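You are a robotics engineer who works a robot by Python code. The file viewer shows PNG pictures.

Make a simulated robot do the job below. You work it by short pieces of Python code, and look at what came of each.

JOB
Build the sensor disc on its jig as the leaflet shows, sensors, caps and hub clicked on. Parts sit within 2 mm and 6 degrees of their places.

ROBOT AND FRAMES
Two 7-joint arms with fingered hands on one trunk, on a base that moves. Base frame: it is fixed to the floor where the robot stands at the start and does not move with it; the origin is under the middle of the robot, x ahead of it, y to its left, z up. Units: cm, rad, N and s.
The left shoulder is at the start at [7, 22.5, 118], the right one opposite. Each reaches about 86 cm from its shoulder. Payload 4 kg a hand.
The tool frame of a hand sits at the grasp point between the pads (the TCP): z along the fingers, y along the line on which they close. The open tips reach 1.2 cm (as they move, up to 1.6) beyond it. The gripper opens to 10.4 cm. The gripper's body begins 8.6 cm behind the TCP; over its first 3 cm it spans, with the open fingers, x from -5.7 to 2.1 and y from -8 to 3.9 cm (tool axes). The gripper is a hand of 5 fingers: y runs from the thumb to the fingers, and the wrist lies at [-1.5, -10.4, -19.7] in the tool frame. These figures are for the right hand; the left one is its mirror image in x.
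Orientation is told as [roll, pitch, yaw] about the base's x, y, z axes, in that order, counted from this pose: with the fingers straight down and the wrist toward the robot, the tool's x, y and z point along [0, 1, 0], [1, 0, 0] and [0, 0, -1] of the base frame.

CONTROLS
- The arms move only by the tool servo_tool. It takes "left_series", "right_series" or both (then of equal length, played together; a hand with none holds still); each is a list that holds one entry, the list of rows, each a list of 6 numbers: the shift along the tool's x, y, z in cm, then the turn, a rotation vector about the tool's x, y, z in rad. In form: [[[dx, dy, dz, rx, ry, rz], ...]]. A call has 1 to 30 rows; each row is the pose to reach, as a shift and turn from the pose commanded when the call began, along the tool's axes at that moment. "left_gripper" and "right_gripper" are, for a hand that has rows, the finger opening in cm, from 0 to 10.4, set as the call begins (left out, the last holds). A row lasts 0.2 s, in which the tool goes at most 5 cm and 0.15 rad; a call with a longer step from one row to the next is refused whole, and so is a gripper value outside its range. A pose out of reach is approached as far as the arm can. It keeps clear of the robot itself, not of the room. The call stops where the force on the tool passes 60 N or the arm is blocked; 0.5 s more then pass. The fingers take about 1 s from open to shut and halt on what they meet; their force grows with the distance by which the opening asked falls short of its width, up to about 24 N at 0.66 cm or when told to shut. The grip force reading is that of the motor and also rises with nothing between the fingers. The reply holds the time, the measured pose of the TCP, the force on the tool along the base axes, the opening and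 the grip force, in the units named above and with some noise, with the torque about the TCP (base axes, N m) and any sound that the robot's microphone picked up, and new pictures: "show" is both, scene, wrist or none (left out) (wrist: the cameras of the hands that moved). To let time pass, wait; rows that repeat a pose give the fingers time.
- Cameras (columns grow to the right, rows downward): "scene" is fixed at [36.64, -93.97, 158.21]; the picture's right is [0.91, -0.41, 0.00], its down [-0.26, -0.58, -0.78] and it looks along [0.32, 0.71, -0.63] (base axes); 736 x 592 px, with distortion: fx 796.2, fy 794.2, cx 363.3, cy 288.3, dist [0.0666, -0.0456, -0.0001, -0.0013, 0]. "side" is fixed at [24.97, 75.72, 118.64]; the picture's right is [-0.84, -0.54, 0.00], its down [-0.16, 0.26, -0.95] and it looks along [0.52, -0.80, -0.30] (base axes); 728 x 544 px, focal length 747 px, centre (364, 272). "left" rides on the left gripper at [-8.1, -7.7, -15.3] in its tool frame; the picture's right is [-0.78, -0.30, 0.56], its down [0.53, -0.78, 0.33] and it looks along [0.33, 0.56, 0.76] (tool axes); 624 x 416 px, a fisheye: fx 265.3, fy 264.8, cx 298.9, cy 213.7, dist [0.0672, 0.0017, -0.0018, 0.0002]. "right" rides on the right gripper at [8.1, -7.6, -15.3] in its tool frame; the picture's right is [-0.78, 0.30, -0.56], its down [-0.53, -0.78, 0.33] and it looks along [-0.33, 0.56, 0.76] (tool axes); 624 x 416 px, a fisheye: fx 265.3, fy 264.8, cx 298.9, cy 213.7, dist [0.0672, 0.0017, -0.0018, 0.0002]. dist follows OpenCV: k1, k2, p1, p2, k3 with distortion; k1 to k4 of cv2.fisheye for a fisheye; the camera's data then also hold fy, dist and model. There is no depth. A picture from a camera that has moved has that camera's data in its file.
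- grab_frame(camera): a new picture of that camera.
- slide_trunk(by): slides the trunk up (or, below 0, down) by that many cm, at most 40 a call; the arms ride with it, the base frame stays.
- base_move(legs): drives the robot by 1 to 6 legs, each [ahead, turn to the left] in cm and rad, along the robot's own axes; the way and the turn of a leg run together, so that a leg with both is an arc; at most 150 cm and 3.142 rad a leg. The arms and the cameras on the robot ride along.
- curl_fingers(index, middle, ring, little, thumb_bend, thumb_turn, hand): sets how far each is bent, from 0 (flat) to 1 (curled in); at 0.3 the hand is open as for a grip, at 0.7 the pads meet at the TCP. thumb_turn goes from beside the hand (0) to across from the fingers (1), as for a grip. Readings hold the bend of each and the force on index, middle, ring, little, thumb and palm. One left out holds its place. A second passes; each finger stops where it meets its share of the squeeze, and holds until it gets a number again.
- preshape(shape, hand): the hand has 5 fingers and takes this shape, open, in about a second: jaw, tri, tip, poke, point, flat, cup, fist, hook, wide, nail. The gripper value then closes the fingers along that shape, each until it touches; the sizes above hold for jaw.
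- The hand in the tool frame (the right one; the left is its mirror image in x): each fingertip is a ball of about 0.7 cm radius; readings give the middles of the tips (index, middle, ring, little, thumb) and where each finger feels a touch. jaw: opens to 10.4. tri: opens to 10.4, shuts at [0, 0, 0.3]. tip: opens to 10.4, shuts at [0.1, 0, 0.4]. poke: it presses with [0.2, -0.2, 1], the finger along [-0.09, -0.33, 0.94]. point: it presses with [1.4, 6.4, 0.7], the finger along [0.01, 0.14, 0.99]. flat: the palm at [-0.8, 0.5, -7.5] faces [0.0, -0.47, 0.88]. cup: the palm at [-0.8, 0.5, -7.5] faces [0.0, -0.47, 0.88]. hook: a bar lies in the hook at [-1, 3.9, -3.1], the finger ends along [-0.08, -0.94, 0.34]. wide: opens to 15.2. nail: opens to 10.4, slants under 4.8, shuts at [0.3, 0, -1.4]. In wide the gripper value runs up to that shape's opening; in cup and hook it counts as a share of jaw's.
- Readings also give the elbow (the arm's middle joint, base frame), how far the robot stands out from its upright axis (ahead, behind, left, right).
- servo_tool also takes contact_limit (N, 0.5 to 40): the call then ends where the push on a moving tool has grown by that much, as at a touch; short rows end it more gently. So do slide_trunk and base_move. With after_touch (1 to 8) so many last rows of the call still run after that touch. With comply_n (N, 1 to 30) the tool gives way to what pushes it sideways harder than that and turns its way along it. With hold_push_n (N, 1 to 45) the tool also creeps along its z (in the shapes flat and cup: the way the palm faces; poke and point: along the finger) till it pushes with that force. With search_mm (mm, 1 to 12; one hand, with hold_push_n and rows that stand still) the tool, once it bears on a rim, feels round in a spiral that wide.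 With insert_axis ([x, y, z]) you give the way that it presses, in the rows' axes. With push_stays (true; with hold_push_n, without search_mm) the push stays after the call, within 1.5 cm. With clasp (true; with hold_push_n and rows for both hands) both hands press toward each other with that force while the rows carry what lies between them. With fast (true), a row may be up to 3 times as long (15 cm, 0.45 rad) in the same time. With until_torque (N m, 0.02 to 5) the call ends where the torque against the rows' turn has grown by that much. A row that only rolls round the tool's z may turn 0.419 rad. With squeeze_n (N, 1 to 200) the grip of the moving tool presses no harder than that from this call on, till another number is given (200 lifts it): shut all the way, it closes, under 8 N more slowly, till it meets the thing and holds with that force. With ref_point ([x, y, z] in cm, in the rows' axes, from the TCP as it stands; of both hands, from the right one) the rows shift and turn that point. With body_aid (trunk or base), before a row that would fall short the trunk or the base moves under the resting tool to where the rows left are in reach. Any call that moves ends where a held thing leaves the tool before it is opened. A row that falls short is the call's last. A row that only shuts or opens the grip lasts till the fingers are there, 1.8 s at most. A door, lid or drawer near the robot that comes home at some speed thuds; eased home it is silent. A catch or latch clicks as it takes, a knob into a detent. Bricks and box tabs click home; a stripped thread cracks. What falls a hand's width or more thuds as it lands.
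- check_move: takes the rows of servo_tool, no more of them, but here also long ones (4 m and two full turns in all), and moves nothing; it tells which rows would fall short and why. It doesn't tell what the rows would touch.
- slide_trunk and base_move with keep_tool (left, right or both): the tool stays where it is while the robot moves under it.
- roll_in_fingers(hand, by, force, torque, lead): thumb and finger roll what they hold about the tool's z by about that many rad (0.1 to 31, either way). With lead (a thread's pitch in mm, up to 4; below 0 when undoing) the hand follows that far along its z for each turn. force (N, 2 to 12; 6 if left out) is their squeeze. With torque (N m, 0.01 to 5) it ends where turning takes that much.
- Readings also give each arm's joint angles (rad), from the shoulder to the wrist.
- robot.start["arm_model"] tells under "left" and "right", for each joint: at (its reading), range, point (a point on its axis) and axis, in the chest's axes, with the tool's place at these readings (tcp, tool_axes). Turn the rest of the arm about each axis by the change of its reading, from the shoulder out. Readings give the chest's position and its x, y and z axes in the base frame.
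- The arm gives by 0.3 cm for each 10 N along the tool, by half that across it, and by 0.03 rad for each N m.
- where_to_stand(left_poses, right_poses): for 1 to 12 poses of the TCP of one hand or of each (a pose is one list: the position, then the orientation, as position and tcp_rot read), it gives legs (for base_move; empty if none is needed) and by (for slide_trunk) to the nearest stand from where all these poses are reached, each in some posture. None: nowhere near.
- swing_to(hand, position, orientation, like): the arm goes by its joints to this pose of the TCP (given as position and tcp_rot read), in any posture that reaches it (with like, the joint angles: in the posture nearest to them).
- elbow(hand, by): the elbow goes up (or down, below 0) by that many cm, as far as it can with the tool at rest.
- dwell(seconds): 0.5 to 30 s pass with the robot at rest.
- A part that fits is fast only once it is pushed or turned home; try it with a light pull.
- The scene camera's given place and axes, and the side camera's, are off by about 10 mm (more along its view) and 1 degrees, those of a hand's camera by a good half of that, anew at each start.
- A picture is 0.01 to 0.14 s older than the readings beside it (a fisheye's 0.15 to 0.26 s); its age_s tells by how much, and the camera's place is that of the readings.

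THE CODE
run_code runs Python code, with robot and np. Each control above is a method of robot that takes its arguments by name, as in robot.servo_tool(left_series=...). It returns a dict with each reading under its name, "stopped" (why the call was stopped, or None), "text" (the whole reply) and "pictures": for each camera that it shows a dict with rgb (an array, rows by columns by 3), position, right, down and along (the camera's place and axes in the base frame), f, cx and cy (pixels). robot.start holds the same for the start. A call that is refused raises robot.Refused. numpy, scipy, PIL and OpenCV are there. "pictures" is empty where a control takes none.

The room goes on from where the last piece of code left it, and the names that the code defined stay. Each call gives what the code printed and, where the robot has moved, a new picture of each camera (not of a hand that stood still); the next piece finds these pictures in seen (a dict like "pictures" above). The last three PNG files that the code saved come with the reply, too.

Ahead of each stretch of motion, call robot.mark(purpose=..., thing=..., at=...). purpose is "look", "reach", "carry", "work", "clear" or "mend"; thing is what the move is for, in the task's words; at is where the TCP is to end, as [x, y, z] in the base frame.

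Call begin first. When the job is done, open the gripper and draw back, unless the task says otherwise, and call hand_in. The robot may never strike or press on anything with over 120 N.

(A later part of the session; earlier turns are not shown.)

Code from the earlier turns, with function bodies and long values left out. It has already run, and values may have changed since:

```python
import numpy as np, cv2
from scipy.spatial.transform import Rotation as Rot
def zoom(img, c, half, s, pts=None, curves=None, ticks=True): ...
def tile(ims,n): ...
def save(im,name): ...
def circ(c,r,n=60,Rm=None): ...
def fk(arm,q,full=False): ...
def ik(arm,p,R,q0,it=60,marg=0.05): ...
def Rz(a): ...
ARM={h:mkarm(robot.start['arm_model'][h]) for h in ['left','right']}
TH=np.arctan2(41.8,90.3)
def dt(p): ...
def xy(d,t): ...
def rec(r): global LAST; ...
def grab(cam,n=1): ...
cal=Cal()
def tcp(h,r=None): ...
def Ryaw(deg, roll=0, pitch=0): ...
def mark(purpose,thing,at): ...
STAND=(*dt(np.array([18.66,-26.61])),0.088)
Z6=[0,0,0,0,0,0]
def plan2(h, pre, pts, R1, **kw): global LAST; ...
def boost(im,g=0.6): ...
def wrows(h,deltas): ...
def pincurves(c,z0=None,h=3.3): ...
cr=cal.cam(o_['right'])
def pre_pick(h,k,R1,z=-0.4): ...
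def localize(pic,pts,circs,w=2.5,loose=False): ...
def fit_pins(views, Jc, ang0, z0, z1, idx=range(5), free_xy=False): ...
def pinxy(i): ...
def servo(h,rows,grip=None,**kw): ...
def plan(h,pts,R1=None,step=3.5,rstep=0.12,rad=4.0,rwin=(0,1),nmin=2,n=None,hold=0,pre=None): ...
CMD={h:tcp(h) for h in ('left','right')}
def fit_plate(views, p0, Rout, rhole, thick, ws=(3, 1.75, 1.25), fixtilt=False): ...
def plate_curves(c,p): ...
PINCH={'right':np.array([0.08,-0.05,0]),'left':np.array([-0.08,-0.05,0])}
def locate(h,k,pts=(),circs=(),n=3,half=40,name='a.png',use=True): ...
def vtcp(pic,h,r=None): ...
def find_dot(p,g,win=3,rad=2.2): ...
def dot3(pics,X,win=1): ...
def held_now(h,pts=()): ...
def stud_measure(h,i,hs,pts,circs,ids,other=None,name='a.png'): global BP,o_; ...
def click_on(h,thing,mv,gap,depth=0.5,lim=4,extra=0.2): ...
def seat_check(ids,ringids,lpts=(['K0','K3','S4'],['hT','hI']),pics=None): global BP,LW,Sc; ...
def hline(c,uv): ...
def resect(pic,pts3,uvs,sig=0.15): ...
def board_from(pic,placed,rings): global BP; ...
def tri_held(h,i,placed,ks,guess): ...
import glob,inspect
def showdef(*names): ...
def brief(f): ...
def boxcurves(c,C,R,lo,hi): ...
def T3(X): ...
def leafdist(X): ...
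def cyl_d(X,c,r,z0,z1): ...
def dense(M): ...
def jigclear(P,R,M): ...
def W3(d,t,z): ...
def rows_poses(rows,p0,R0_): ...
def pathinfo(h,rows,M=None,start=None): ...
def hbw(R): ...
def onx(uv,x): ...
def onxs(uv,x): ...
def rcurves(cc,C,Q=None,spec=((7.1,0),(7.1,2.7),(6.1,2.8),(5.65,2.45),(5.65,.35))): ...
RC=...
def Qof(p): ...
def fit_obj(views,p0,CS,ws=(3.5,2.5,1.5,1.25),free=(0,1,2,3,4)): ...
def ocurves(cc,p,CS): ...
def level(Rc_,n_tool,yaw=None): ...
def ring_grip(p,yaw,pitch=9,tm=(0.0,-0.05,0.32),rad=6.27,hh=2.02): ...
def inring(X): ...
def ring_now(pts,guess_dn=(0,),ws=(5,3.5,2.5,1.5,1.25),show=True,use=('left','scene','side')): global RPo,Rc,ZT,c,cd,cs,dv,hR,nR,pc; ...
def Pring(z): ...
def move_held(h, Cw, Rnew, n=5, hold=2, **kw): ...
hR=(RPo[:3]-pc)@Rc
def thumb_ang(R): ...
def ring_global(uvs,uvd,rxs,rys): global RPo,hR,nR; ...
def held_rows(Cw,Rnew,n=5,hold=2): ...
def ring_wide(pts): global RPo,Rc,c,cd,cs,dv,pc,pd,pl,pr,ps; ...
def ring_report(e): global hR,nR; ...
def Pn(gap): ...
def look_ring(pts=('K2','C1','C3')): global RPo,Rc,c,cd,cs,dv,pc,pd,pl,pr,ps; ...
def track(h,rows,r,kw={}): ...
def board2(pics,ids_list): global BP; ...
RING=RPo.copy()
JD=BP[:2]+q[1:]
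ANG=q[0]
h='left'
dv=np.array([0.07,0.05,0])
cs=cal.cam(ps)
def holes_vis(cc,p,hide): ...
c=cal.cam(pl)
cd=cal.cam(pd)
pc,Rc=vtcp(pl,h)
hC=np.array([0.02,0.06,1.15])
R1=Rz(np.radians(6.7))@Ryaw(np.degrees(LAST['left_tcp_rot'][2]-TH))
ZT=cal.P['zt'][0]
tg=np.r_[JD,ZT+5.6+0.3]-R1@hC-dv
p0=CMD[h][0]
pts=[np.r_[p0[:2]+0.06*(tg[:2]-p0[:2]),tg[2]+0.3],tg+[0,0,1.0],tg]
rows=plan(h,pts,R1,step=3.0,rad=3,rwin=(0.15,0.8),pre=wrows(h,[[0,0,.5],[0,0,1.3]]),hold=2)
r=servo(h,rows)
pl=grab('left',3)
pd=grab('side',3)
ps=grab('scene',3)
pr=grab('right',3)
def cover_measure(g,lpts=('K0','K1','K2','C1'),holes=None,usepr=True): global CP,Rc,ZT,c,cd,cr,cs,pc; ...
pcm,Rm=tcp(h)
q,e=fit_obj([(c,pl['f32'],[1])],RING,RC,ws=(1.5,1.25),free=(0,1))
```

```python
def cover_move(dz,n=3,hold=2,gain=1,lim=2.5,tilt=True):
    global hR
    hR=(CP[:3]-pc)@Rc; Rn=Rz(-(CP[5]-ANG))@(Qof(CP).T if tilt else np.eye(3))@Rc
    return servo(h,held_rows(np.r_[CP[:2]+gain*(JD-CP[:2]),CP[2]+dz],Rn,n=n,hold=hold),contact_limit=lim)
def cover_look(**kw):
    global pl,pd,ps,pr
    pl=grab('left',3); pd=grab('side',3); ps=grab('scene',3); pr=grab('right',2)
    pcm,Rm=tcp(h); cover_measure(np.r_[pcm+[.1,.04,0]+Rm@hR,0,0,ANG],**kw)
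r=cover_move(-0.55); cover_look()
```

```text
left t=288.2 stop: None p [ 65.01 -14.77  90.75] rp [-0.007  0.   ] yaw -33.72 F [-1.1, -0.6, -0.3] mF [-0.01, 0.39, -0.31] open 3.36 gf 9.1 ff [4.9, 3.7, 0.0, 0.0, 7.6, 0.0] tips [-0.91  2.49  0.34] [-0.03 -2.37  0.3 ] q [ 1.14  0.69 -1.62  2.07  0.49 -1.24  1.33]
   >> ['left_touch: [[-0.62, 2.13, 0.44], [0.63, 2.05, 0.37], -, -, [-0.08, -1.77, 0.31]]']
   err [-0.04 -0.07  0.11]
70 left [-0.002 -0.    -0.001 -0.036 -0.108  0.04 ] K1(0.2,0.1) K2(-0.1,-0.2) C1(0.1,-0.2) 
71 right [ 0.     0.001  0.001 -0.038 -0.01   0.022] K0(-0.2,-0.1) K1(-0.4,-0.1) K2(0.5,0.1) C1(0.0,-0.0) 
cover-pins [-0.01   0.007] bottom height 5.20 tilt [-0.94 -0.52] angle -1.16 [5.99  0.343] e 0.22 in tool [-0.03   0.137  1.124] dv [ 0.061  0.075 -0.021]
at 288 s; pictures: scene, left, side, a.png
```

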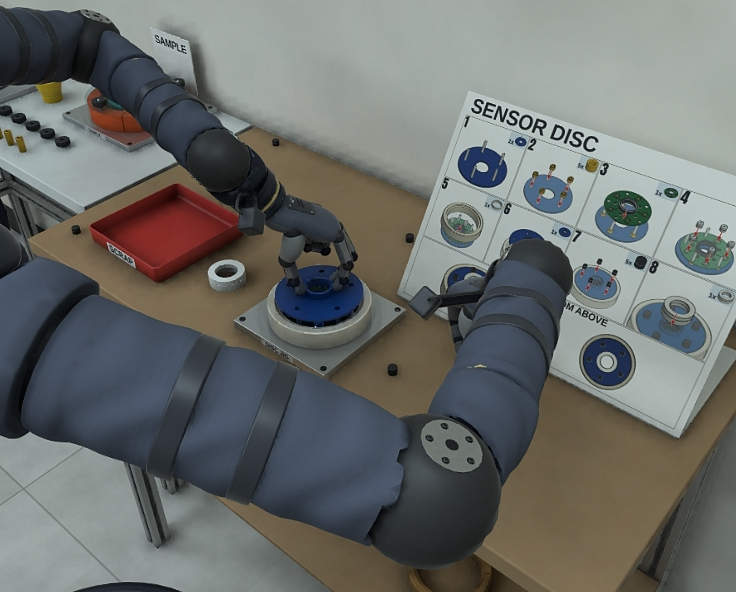

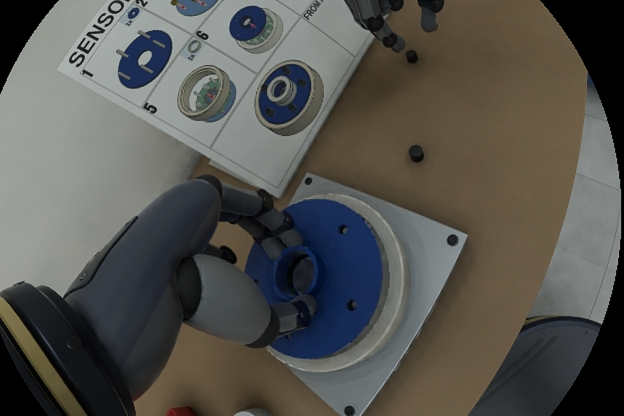

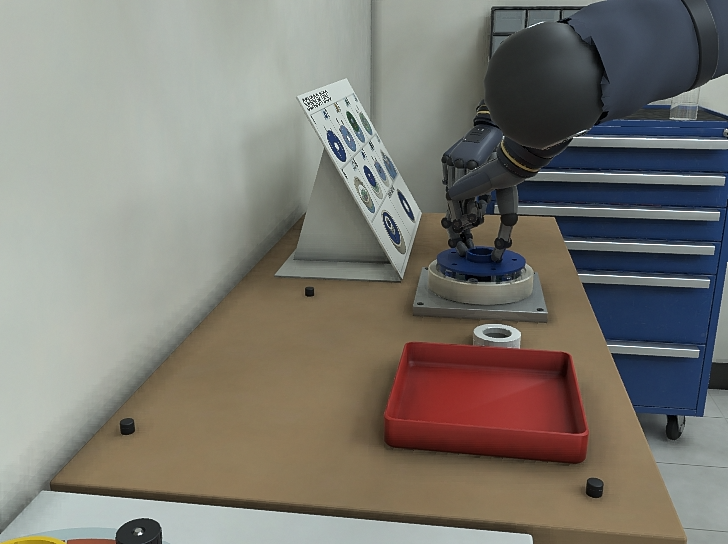

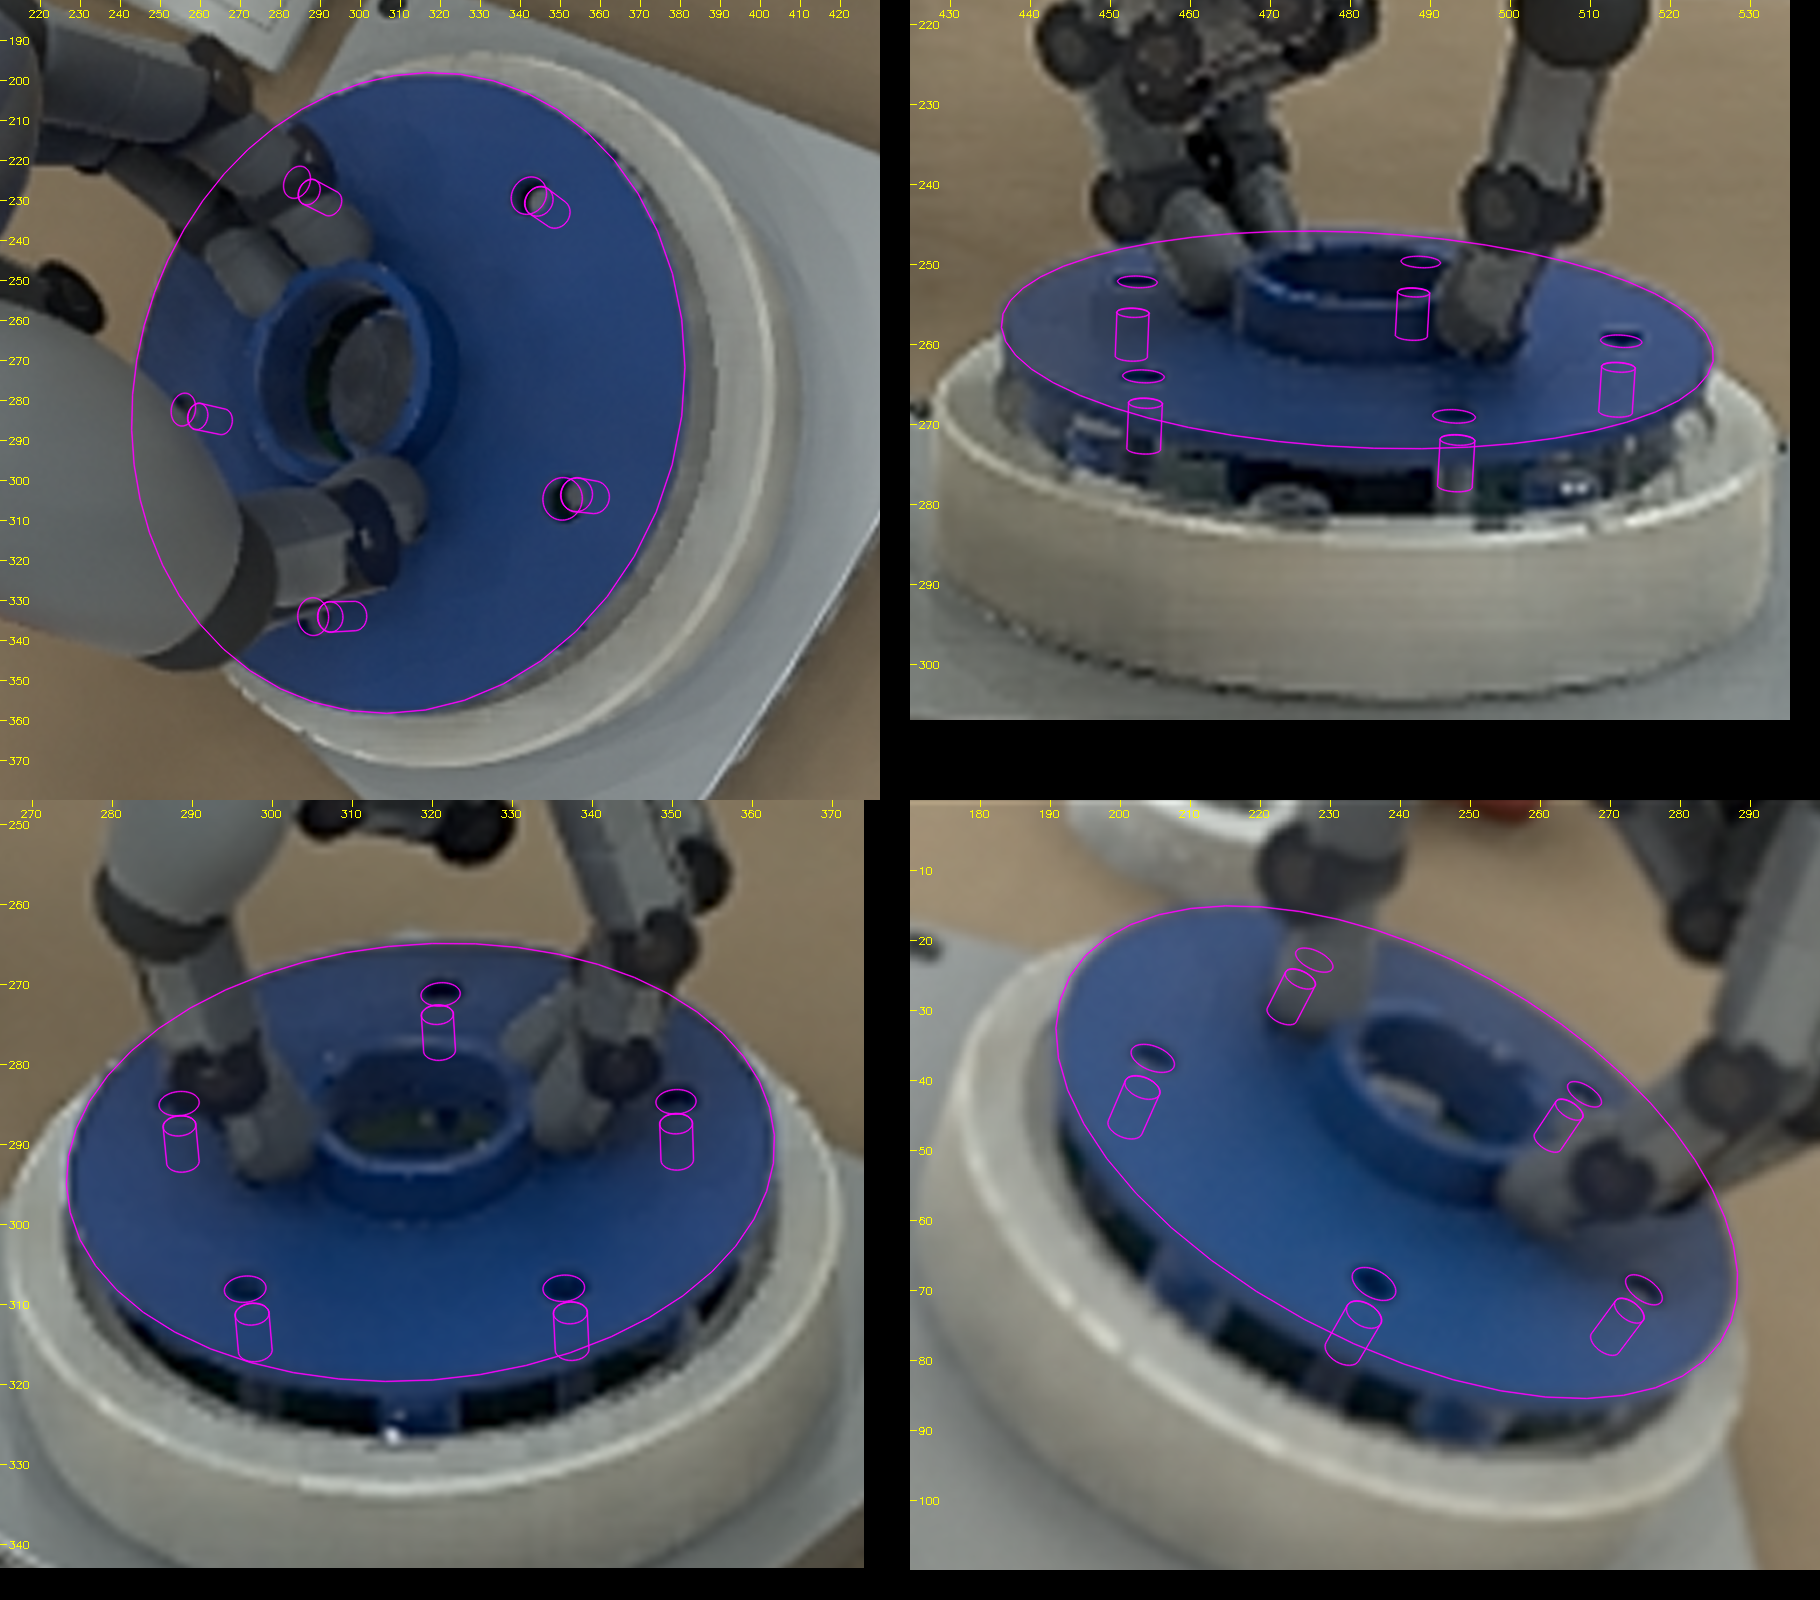

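```python
hR=(CP[:3]-pc)@Rc; Qh=Rot.from_rotvec([-0.6*CP[3],-0.6*CP[4],0]).as_matrix(); Rn=Rz(np.radians(1.05))@Qh@Rc
rows=held_rows(np.r_[JD,CP[2]-0.08],Rn,n=2,hold=0); down=np.array([0,0,-1.])@Rc
last=np.array(rows[-1]); rows+=[list(last+np.r_[down*s,0,0,0]) for s in (0.12,0.26,0.42,0.6,0.6,0.6)]
rows=[[round(float(x),4) for x in r_] for r_ in rows]
r=servo(h,rows,contact_limit=2.5); cover_look()
```

```text
left t=290.0 stop: None p [ 65.05 -14.76  90.02] rp [0.003 0.005] yaw -32.75 F [-0.4, -0.9, 0.1] mF [-0.65, -0.19, -0.54] open 3.34 gf 9.0 ff [3.9, 3.8, 0.1, 0.0, 7.8, 0.0] tips [-0.89  2.54  0.41] [-0.03 -2.37  0.3 ] q [ 1.12  0.67 -1.63  2.06  0.48 -1.25  1.34]
   >> ['left_touch: [[-0.72, 2.13, 0.39], [0.54, 1.98, 0.4], -, -, [0.02, -1.72, 0.29]]']
   err [-0.01 -0.03  0.03]
72 left [-0.001  0.    -0.001 -0.011 -0.058 -0.002] K1(0.0,0.0) K2(0.1,-0.0) C1(0.0,-0.1) 
73 right [ 0.     0.001  0.001 -0.027 -0.029  0.013] K0(-0.1,-0.2) K1(-0.4,-0.0) K2(0.5,0.1) C1(-0.0,0.1) 
cover-pins [0.008 0.077] bottom height 4.45 tilt [-0.79 -0.47] angle 0.23 [5.995 0.257] e 0.32 in tool [0.016 0.13  1.173] dv [0.046 0.073 0.015]
at 290 s; pictures: scene, left, side, a.png
```

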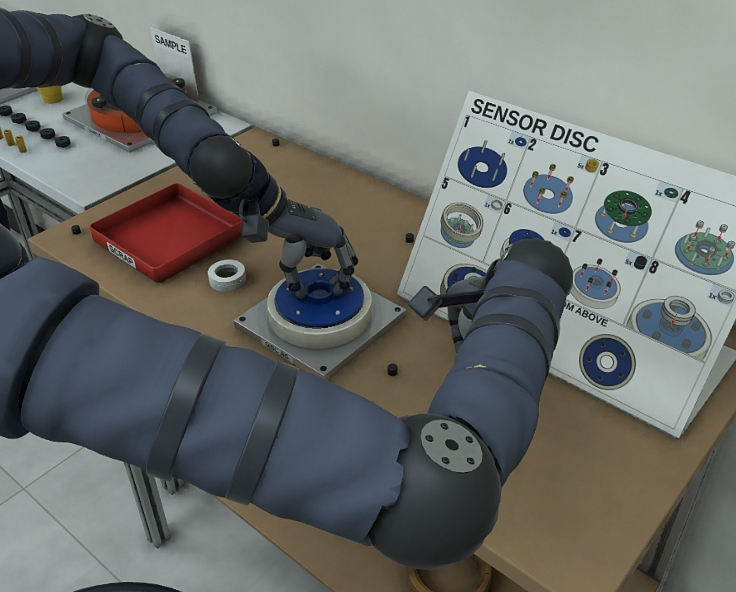

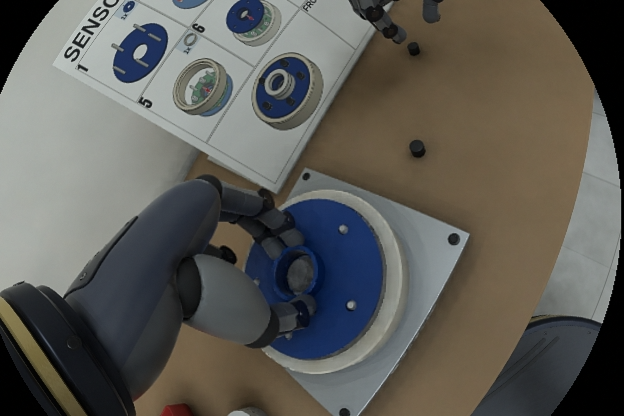

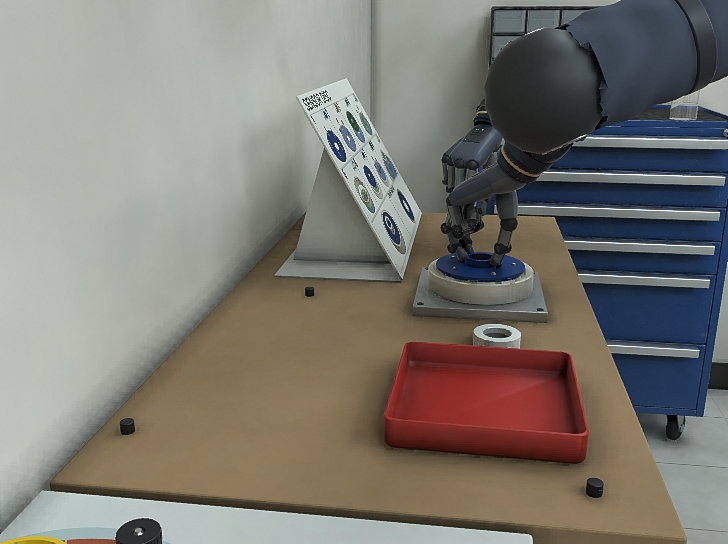

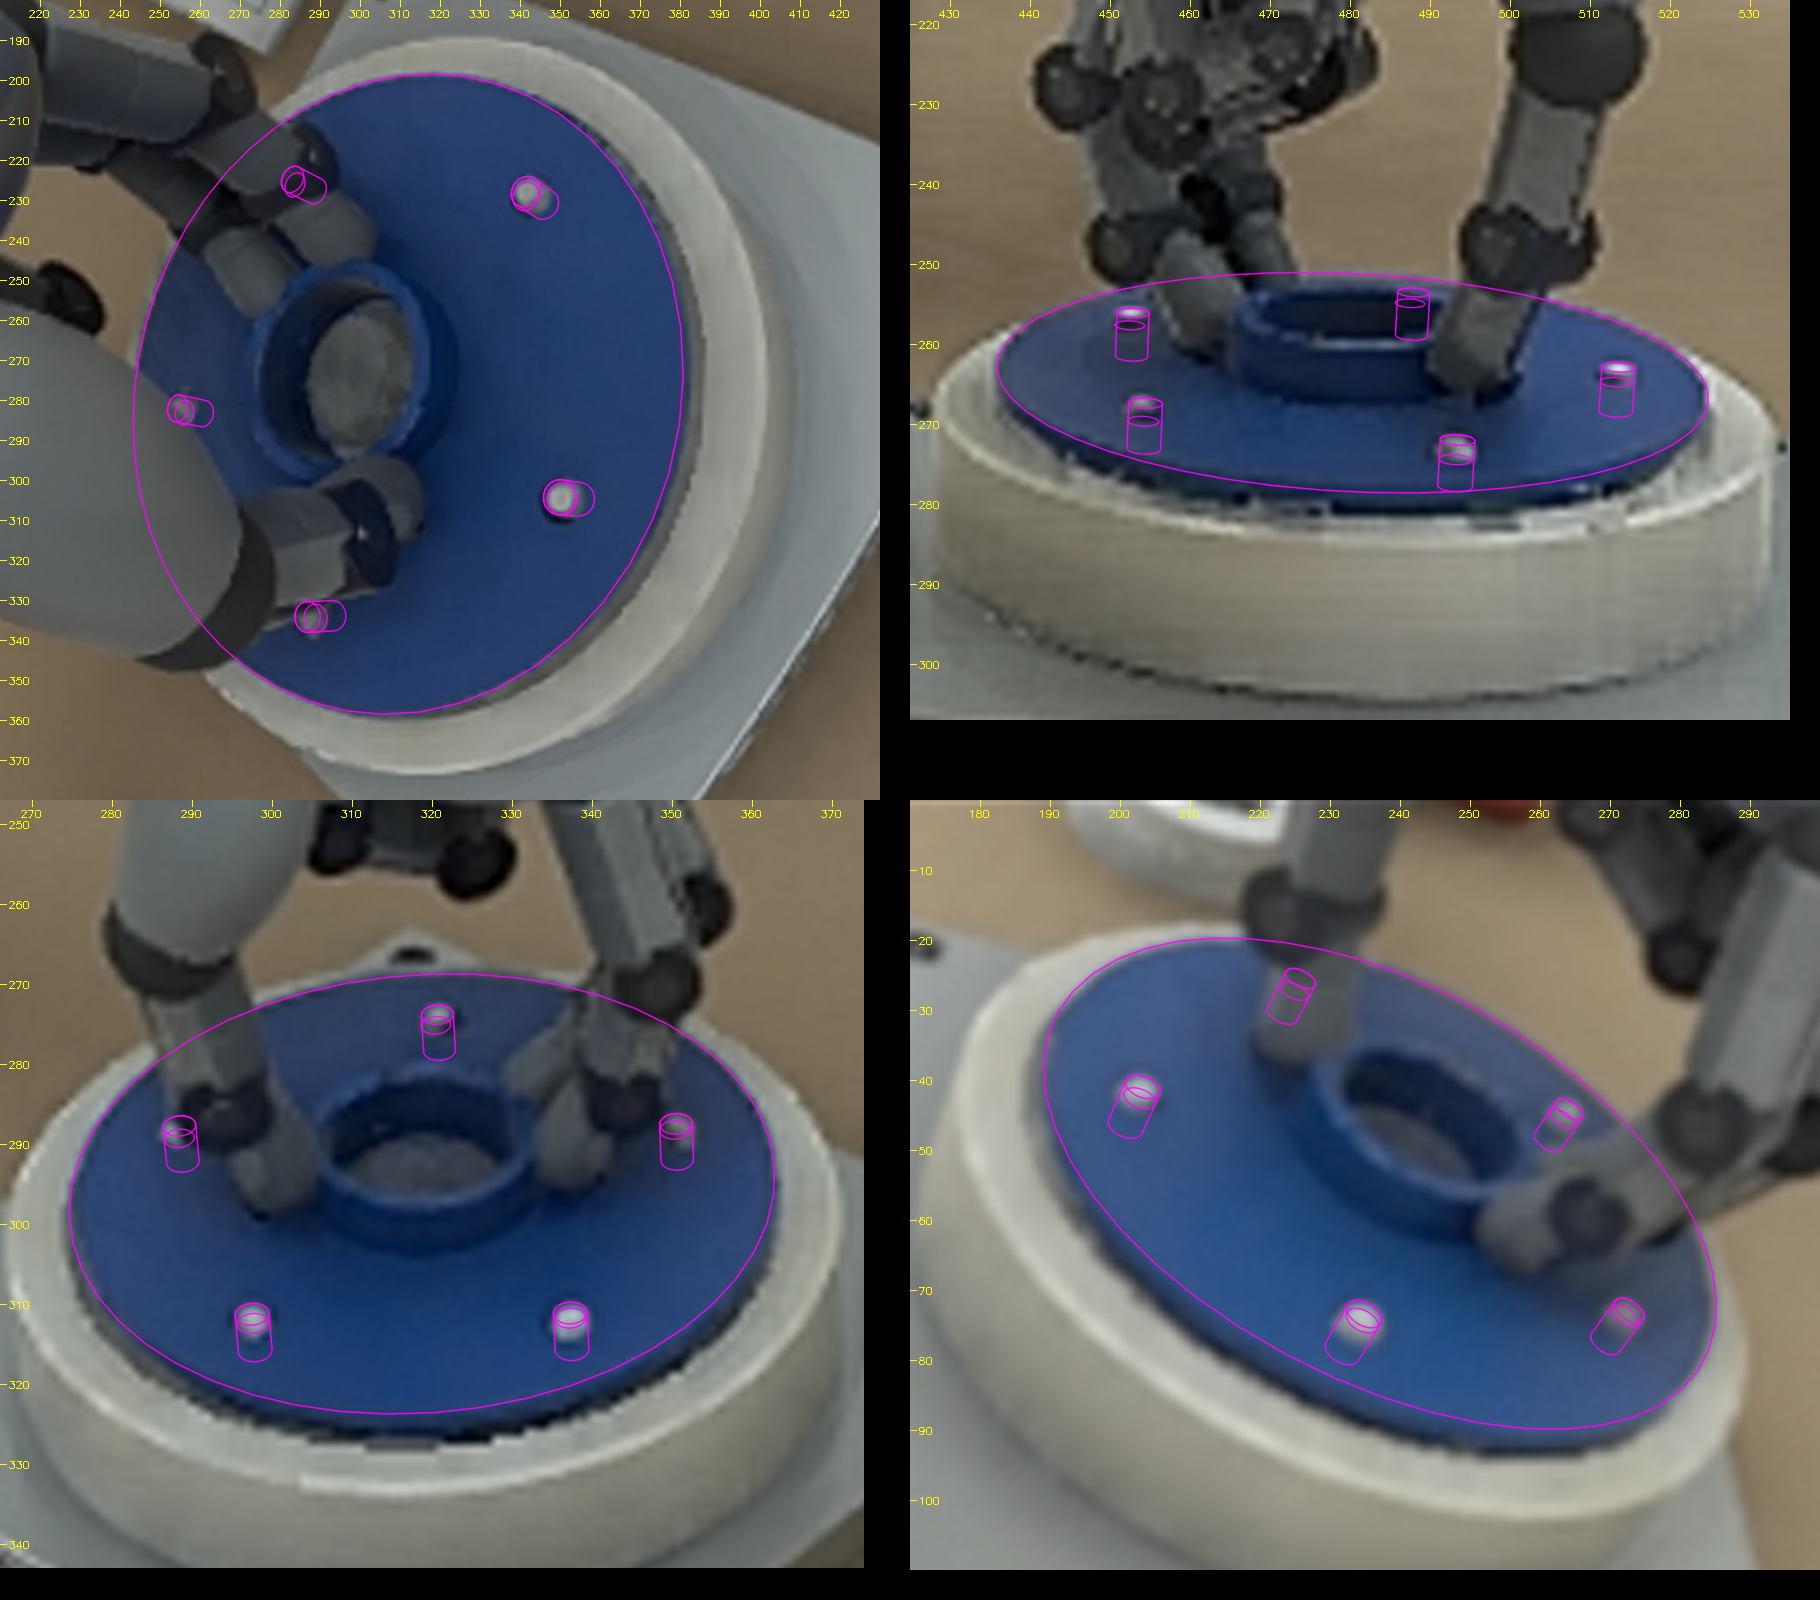

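```python
r=servo(h,wrows(h,[[0,-0.02,-0.15],[0,-0.04,-0.3],[0,-0.04,-0.45],[0,-0.04,-0.58],[0,-0.04,-0.7],[0,-0.04,-0.7]]),contact_limit=3)
if r['stopped']: rec(robot.dwell(seconds=0.5)) if False else None
cover_look(holes=dict(l=[],s=[],d=[],r=[]))
```

```text
left t=291.7 stop: stopped in row 6 (left hand): the force on the tool changed by as much as was asked; the commanded pose now lies on the row's line, as far along as the tool got p [ 65.03 -14.69  89.5 ] rp [0.003 0.004] yaw -32.69 F [0.4, 0.3, 0.3] mF None open 3.34 gf 9.1 ff [4.0, 4.2, 0.1, 0.0, 8.5, 0.0] tips [-0.89  2.54  0.41] [-0.03 -2.37  0.3 ] q [ 1.13  0.66 -1.65  2.05  0.46 -1.24  1.36]
   >> ['left_touch: [[-0.64, 2.05, 0.47], [0.57, 2.01, 0.43], -, -, [0.02, -1.77, 0.27]]', "stopped in row 6 (left hand): the force on the tool changed by as much as was asked; the commanded pose now lies on the row's line, as far along as the tool got"]
74 left [-0.001 -0.001  0.001  0.051 -0.049  0.056] K1(0.0,-0.0) K2(-0.1,0.0) C1(0.0,-0.2) 
75 right [-0.     0.001  0.001 -0.014 -0.039  0.004] K0(-0.1,-0.2) K1(-0.4,-0.0) K2(0.3,0.3) C1(-0.0,0.1) 
cover-pins [-0.093 -0.065] bottom height 4.18 tilt [-0.6   0.86] angle -6356.36 [6.037 0.35 ] e 0.25 in tool [-0.078  0.031  0.877] dv [ 0.074 -0.06  -0.038]
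at 292 s; pictures: scene, left, side, a.png
```

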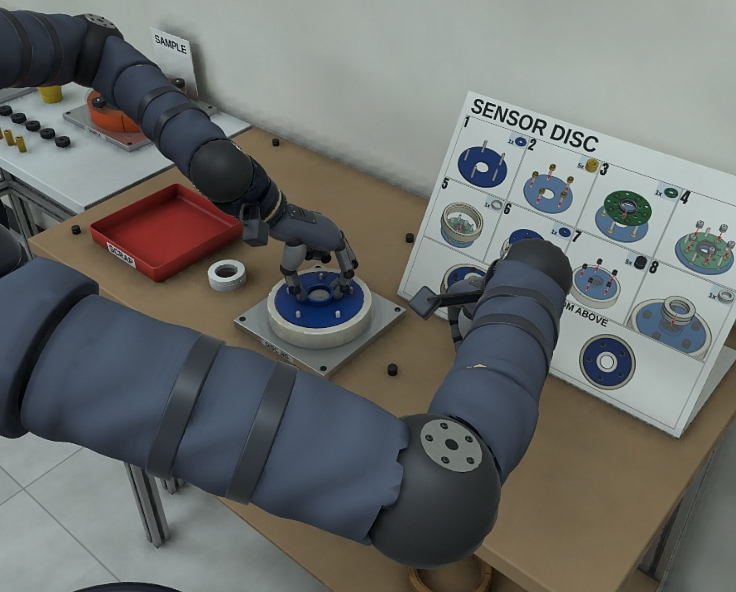

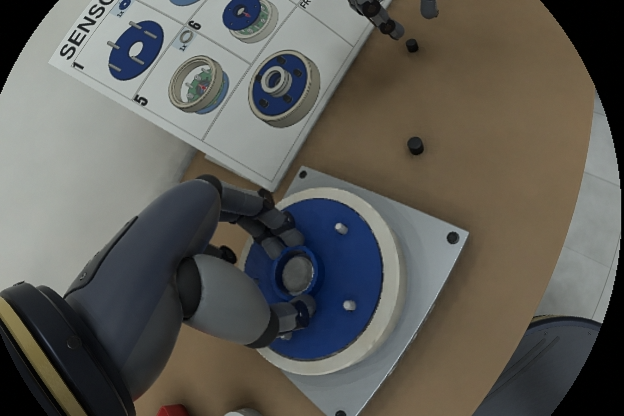

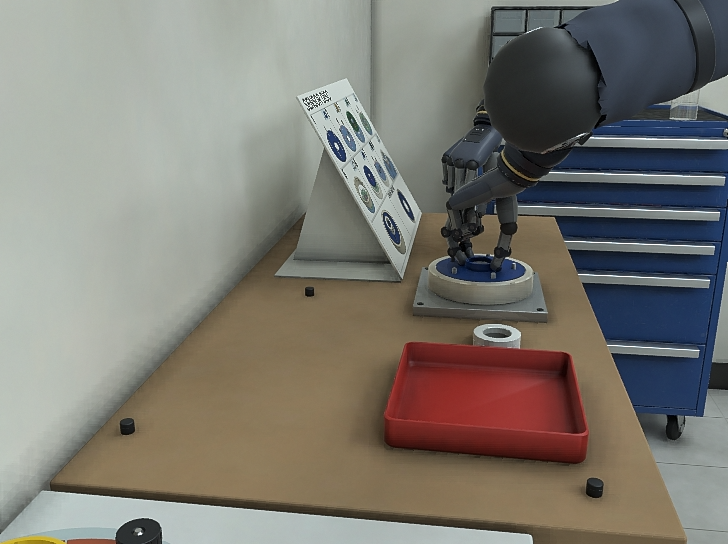

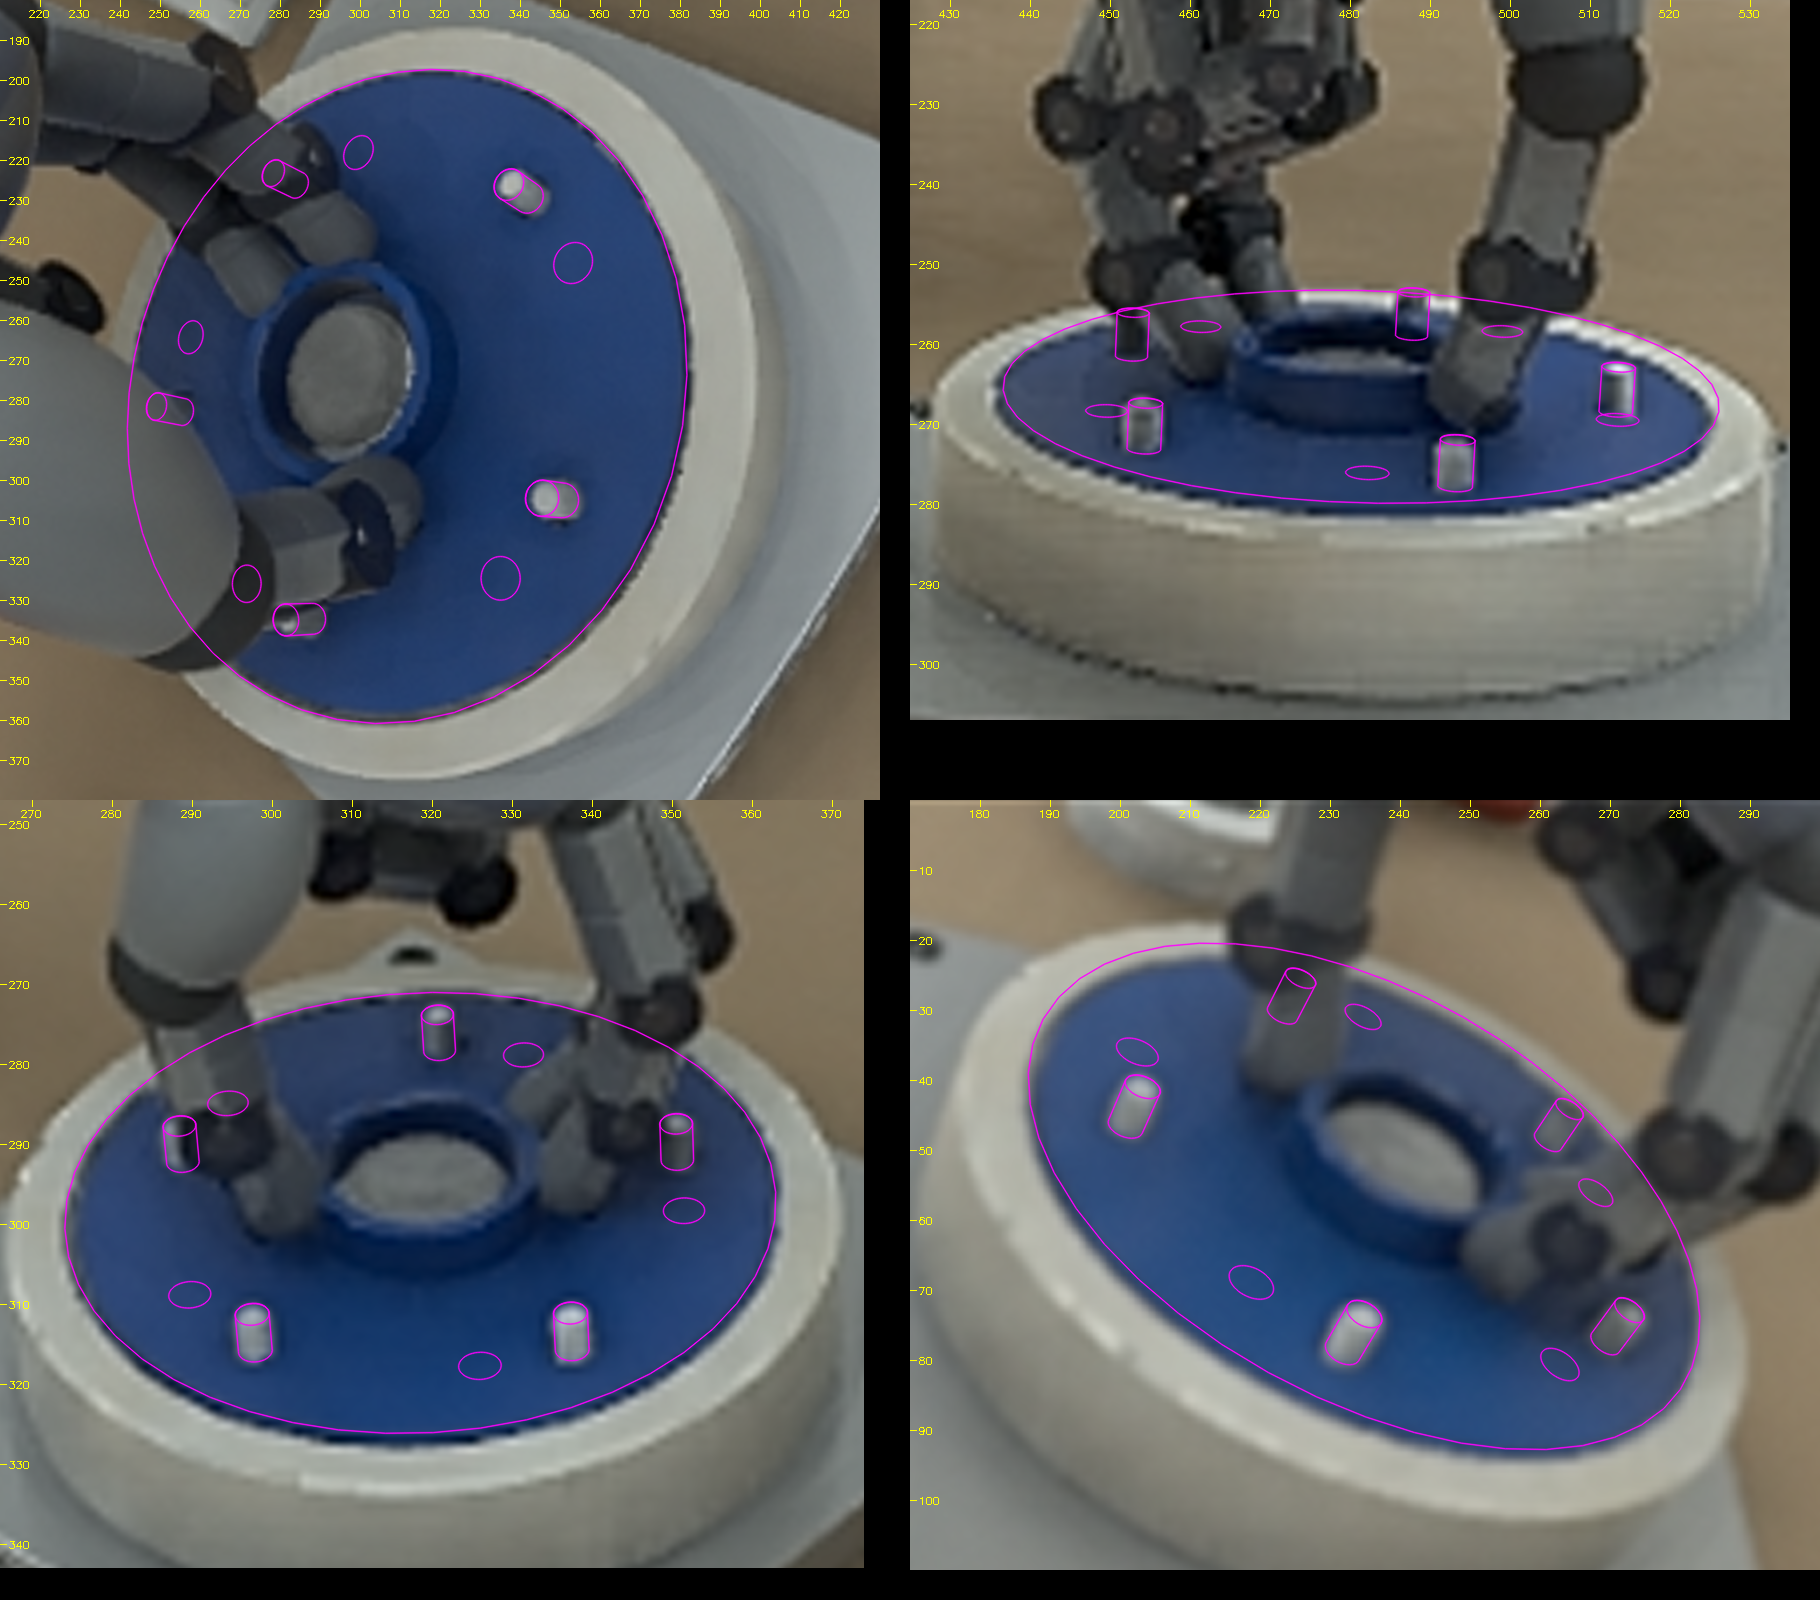

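```python
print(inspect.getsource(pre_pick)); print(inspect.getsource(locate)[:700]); print(DIM,PINCH)
ZT=cal.P['zt'][0]; print(ZT,{k:dt(cal.P[k]).round(1) for k in ('C1','C2','C3','C4','C5','hub')},dt(tcp('right')[0][:2]))
def ikq(h,P,R,q0=None):
    d_,t_,hd=STAND; cc=np.r_[xy(d_,t_),126.1]; Rb=Rz(hd); q0=np.array(LAST[h+'_joint angles']) if q0 is None else q0
    q,e=ik(ARM[h],Rb.T@(P-cc),Rb.T@R,q0,it=80,marg=0.05); el=cc+Rb@fk(ARM[h],q,True)[2][3]
    return q.round(2),round(e,2),T3(el)[0].round(0)
for k,yws,ro in (('C3',(-40,),0),('C4',(30,43,55),-12),('C5',(-40,-20,0,20),0),('hub',(-40,-20),0)):
    for y in yws: print(k,y,*ikq('left',np.r_[cal.P[k],ZT+1.2],Ryaw(y,ro)))
for i,y,ro in ((3,-40,0),(4,0,-12),(4,15,-12),(0,-45,0)): print('pin',i,y,*ikq('left',np.r_[pinxy(i),ZT+5.4],Ryaw(y,ro)))
for k,y in (('C1',35),('C2',50)): print(k,y,*ikq('right',np.r_[cal.P[k],ZT+1.2],Ryaw(y)))
for i,y in ((1,35),(2,50)): print('pin',i,y,*ikq('right',np.r_[pinxy(i),ZT+5.4],Ryaw(y)))
```

```text
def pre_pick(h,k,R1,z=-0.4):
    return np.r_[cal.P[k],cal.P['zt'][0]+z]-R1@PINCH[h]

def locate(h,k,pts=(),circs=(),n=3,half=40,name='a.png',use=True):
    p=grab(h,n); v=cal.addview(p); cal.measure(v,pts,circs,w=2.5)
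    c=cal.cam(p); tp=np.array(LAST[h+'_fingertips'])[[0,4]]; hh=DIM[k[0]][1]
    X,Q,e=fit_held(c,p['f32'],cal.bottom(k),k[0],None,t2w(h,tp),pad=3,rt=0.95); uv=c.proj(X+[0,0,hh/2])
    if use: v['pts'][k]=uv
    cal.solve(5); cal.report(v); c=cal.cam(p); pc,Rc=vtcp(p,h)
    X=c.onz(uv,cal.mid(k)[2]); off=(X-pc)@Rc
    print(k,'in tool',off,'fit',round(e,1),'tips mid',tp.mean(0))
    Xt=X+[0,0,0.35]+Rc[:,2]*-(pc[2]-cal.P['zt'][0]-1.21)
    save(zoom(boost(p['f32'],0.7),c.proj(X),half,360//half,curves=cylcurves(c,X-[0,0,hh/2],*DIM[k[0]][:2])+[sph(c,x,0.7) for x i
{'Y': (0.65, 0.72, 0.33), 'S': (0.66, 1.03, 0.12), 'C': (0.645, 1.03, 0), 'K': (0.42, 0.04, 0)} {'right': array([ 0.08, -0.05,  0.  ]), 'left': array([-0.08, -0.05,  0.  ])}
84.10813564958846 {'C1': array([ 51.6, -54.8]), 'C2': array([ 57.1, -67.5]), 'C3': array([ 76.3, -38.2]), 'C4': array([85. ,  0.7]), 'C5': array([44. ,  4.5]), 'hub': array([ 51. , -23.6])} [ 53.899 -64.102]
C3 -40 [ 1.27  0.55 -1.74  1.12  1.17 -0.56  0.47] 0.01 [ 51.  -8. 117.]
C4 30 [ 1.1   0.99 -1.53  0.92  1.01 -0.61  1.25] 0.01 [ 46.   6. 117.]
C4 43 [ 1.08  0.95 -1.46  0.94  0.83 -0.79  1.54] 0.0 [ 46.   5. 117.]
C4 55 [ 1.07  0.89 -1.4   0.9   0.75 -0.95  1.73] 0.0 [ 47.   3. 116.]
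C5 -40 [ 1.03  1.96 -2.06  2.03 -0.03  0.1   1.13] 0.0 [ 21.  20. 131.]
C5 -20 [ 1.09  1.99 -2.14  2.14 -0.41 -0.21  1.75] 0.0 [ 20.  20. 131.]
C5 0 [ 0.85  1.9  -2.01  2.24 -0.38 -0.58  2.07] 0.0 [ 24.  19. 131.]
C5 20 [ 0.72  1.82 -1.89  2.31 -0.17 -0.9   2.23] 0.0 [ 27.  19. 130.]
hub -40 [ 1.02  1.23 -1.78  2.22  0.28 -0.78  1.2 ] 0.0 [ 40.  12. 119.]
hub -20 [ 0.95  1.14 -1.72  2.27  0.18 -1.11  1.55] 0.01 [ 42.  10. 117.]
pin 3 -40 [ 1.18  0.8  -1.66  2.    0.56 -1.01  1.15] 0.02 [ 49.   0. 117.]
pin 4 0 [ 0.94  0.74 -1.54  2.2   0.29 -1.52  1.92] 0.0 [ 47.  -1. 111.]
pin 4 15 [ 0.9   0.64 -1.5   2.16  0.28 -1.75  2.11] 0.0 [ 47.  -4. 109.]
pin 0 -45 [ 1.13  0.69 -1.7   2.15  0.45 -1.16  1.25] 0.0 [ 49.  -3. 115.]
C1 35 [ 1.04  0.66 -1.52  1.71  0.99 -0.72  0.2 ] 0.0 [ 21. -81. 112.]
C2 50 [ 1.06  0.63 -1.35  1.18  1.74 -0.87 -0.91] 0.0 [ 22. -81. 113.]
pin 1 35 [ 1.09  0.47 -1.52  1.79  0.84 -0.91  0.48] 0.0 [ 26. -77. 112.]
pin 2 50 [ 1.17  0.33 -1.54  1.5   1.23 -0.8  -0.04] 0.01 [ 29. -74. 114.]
at 292 s; pictures: none, as the robot has not moved
```

```python
h='left'; p0=tcp(h)[0]
mark('clear','cover',p0+[0,0,3.0])
r=servo(h,[Z6]*2+wrows(h,[[0,0,.8],[0,0,2.0],[0,0,3.0]]),grip=4.6,squeeze_n=200); assert r['stopped'] is None
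RC3=Ryaw(-40); dvl=np.array([0.06,0.06,0]); tg=pre_pick(h,'C3',RC3,1.55)-dvl
mark('reach','cap',tg-[0,0,.4])
r=rec(robot.preshape(shape='tip',hand=h))
rows=plan(h,[W3(66,-37,7.5),tg+[0,0,3.0],tg+[0,0,1.1]],RC3,step=3.0,rad=3,rwin=(0,.8)); print(len(rows)); pathinfo(h,rows)
r=servo(h,rows,grip=2.2); assert r['stopped'] is None
d=tg-tcp(h)[0]; r=servo(h,wrows(h,[d*[1,1,.45],d*[1,1,.85],d,d,d]),contact_limit=2.5)
ps=grab('scene',3); pd=grab('side',3); cs=cal.cam(ps); cd=cal.cam(pd)
off=locate(h,'C3',['K2'],[])
cv=np.r_[JD,ZT+4.23]
save(tile([zoom(ps['f32'],(320,305),(58,48),8,curves=[cs.proj(circ(cv,6.0))]+pincurves(cs,ZT+4.23,.77)),zoom(pd['f32'],(480,278),(58,48),8,curves=[cd.proj(circ(cv,6.0))]+pincurves(cd,ZT+4.23,.77))],2),'b.png')
```

```text
left t=293.8 stop: None p [ 65.05 -14.79  92.45] rp [0.001 0.004] yaw -32.75 F [0.5, -0.1, 0.9] mF None open 4.68 gf 0.0 ff [0.1, 0.0, 0.0, 0.0, 0.1, 0.1] tips [-0.92  3.    0.41] [-0.01 -3.1   0.29] q [ 1.17  0.68 -1.61  2.1   0.53 -1.29  1.34]
   err [ 0.02 -0.1  -0.04]
12
[ 54.1 -40.3   8.3] wall 28.9 leaf 11.0 ring 16.6 jig 2.3
[ 55.7 -39.9   8.2] wall 27.2 leaf 9.7 ring 15.4 jig 2.2
[ 57.8 -39.3   8.1] wall 25.2 leaf 8.3 ring 13.9 jig 2.1
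[ 60.1 -38.6   7.9] wall 22.8 leaf 7.0 ring 12.5 jig 2.3
[ 62.6 -37.9   7.7] wall 20.2 leaf 5.9 ring 11.1 jig 4.1
[ 65.3 -37.4   7.5] wall 17.5 leaf 5.1 ring 9.1 jig 6.5
[ 68.  -37.3   6.9] wall 14.8 leaf 4.7 ring 7.4 jig 8.7
[ 70.5 -37.5   6.2] wall 12.3 leaf 4.3 ring 6.3 jig 10.8
[ 72.8 -37.8   5.6] wall 9.9 leaf 4.7 ring 5.6 jig 12.7
[ 74.8 -38.    4.9] wall 7.9 leaf 5.7 ring 5.4 jig 14.4
[ 76.1 -38.2   3.9] wall 6.6 leaf 6.2 ring 5.1 jig 14.5
[ 76.4 -38.2   2.7] wall 6.4 leaf 6.4 ring 4.8 jig 13.4
left t=297.8 stop: None p [85.38 -2.72 86.59] rp [-0.003  0.001] yaw -40.08 F [0.2, -0.5, -0.2] mF None open 2.23 gf 0.0 ff [0.0, 0.0, 0.0, 0.0, 0.0, 0.1] tips [0.02 1.8  0.38] [ 0.02 -1.86  0.3 ] q [ 1.23  0.56 -1.61  1.13  1.14 -0.64  0.42]
   err [ 0.03 -0.12 -0.17]
left t=299.0 stop: None p [85.3  -2.56 85.71] rp [-0.004  0.003] yaw -40.14 F [-0.9, 0.6, -0.2] mF [-0.14, -0.1, -0.24] open 2.23 gf 0.1 ff [0.0, 0.0, 0.0, 0.0, 0.1, 0.0] tips [0.02 1.8  0.38] [ 0.02 -1.86  0.3 ] q [ 1.21  0.55 -1.61  1.11  1.14 -0.62  0.41]
   err [-0.02 -0.05 -0.08]
76 left [0.    0.    0.001 0.032 0.069 0.038] K2(-0.0,-0.0) C3(-0.3,0.1) 
C3 in tool [-0.174 -0.095  1.174] fit 3.1 tips mid [ 0.02 -0.03  0.34]
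at 299 s; pictures: scene, left, side, a.png, b.png
```

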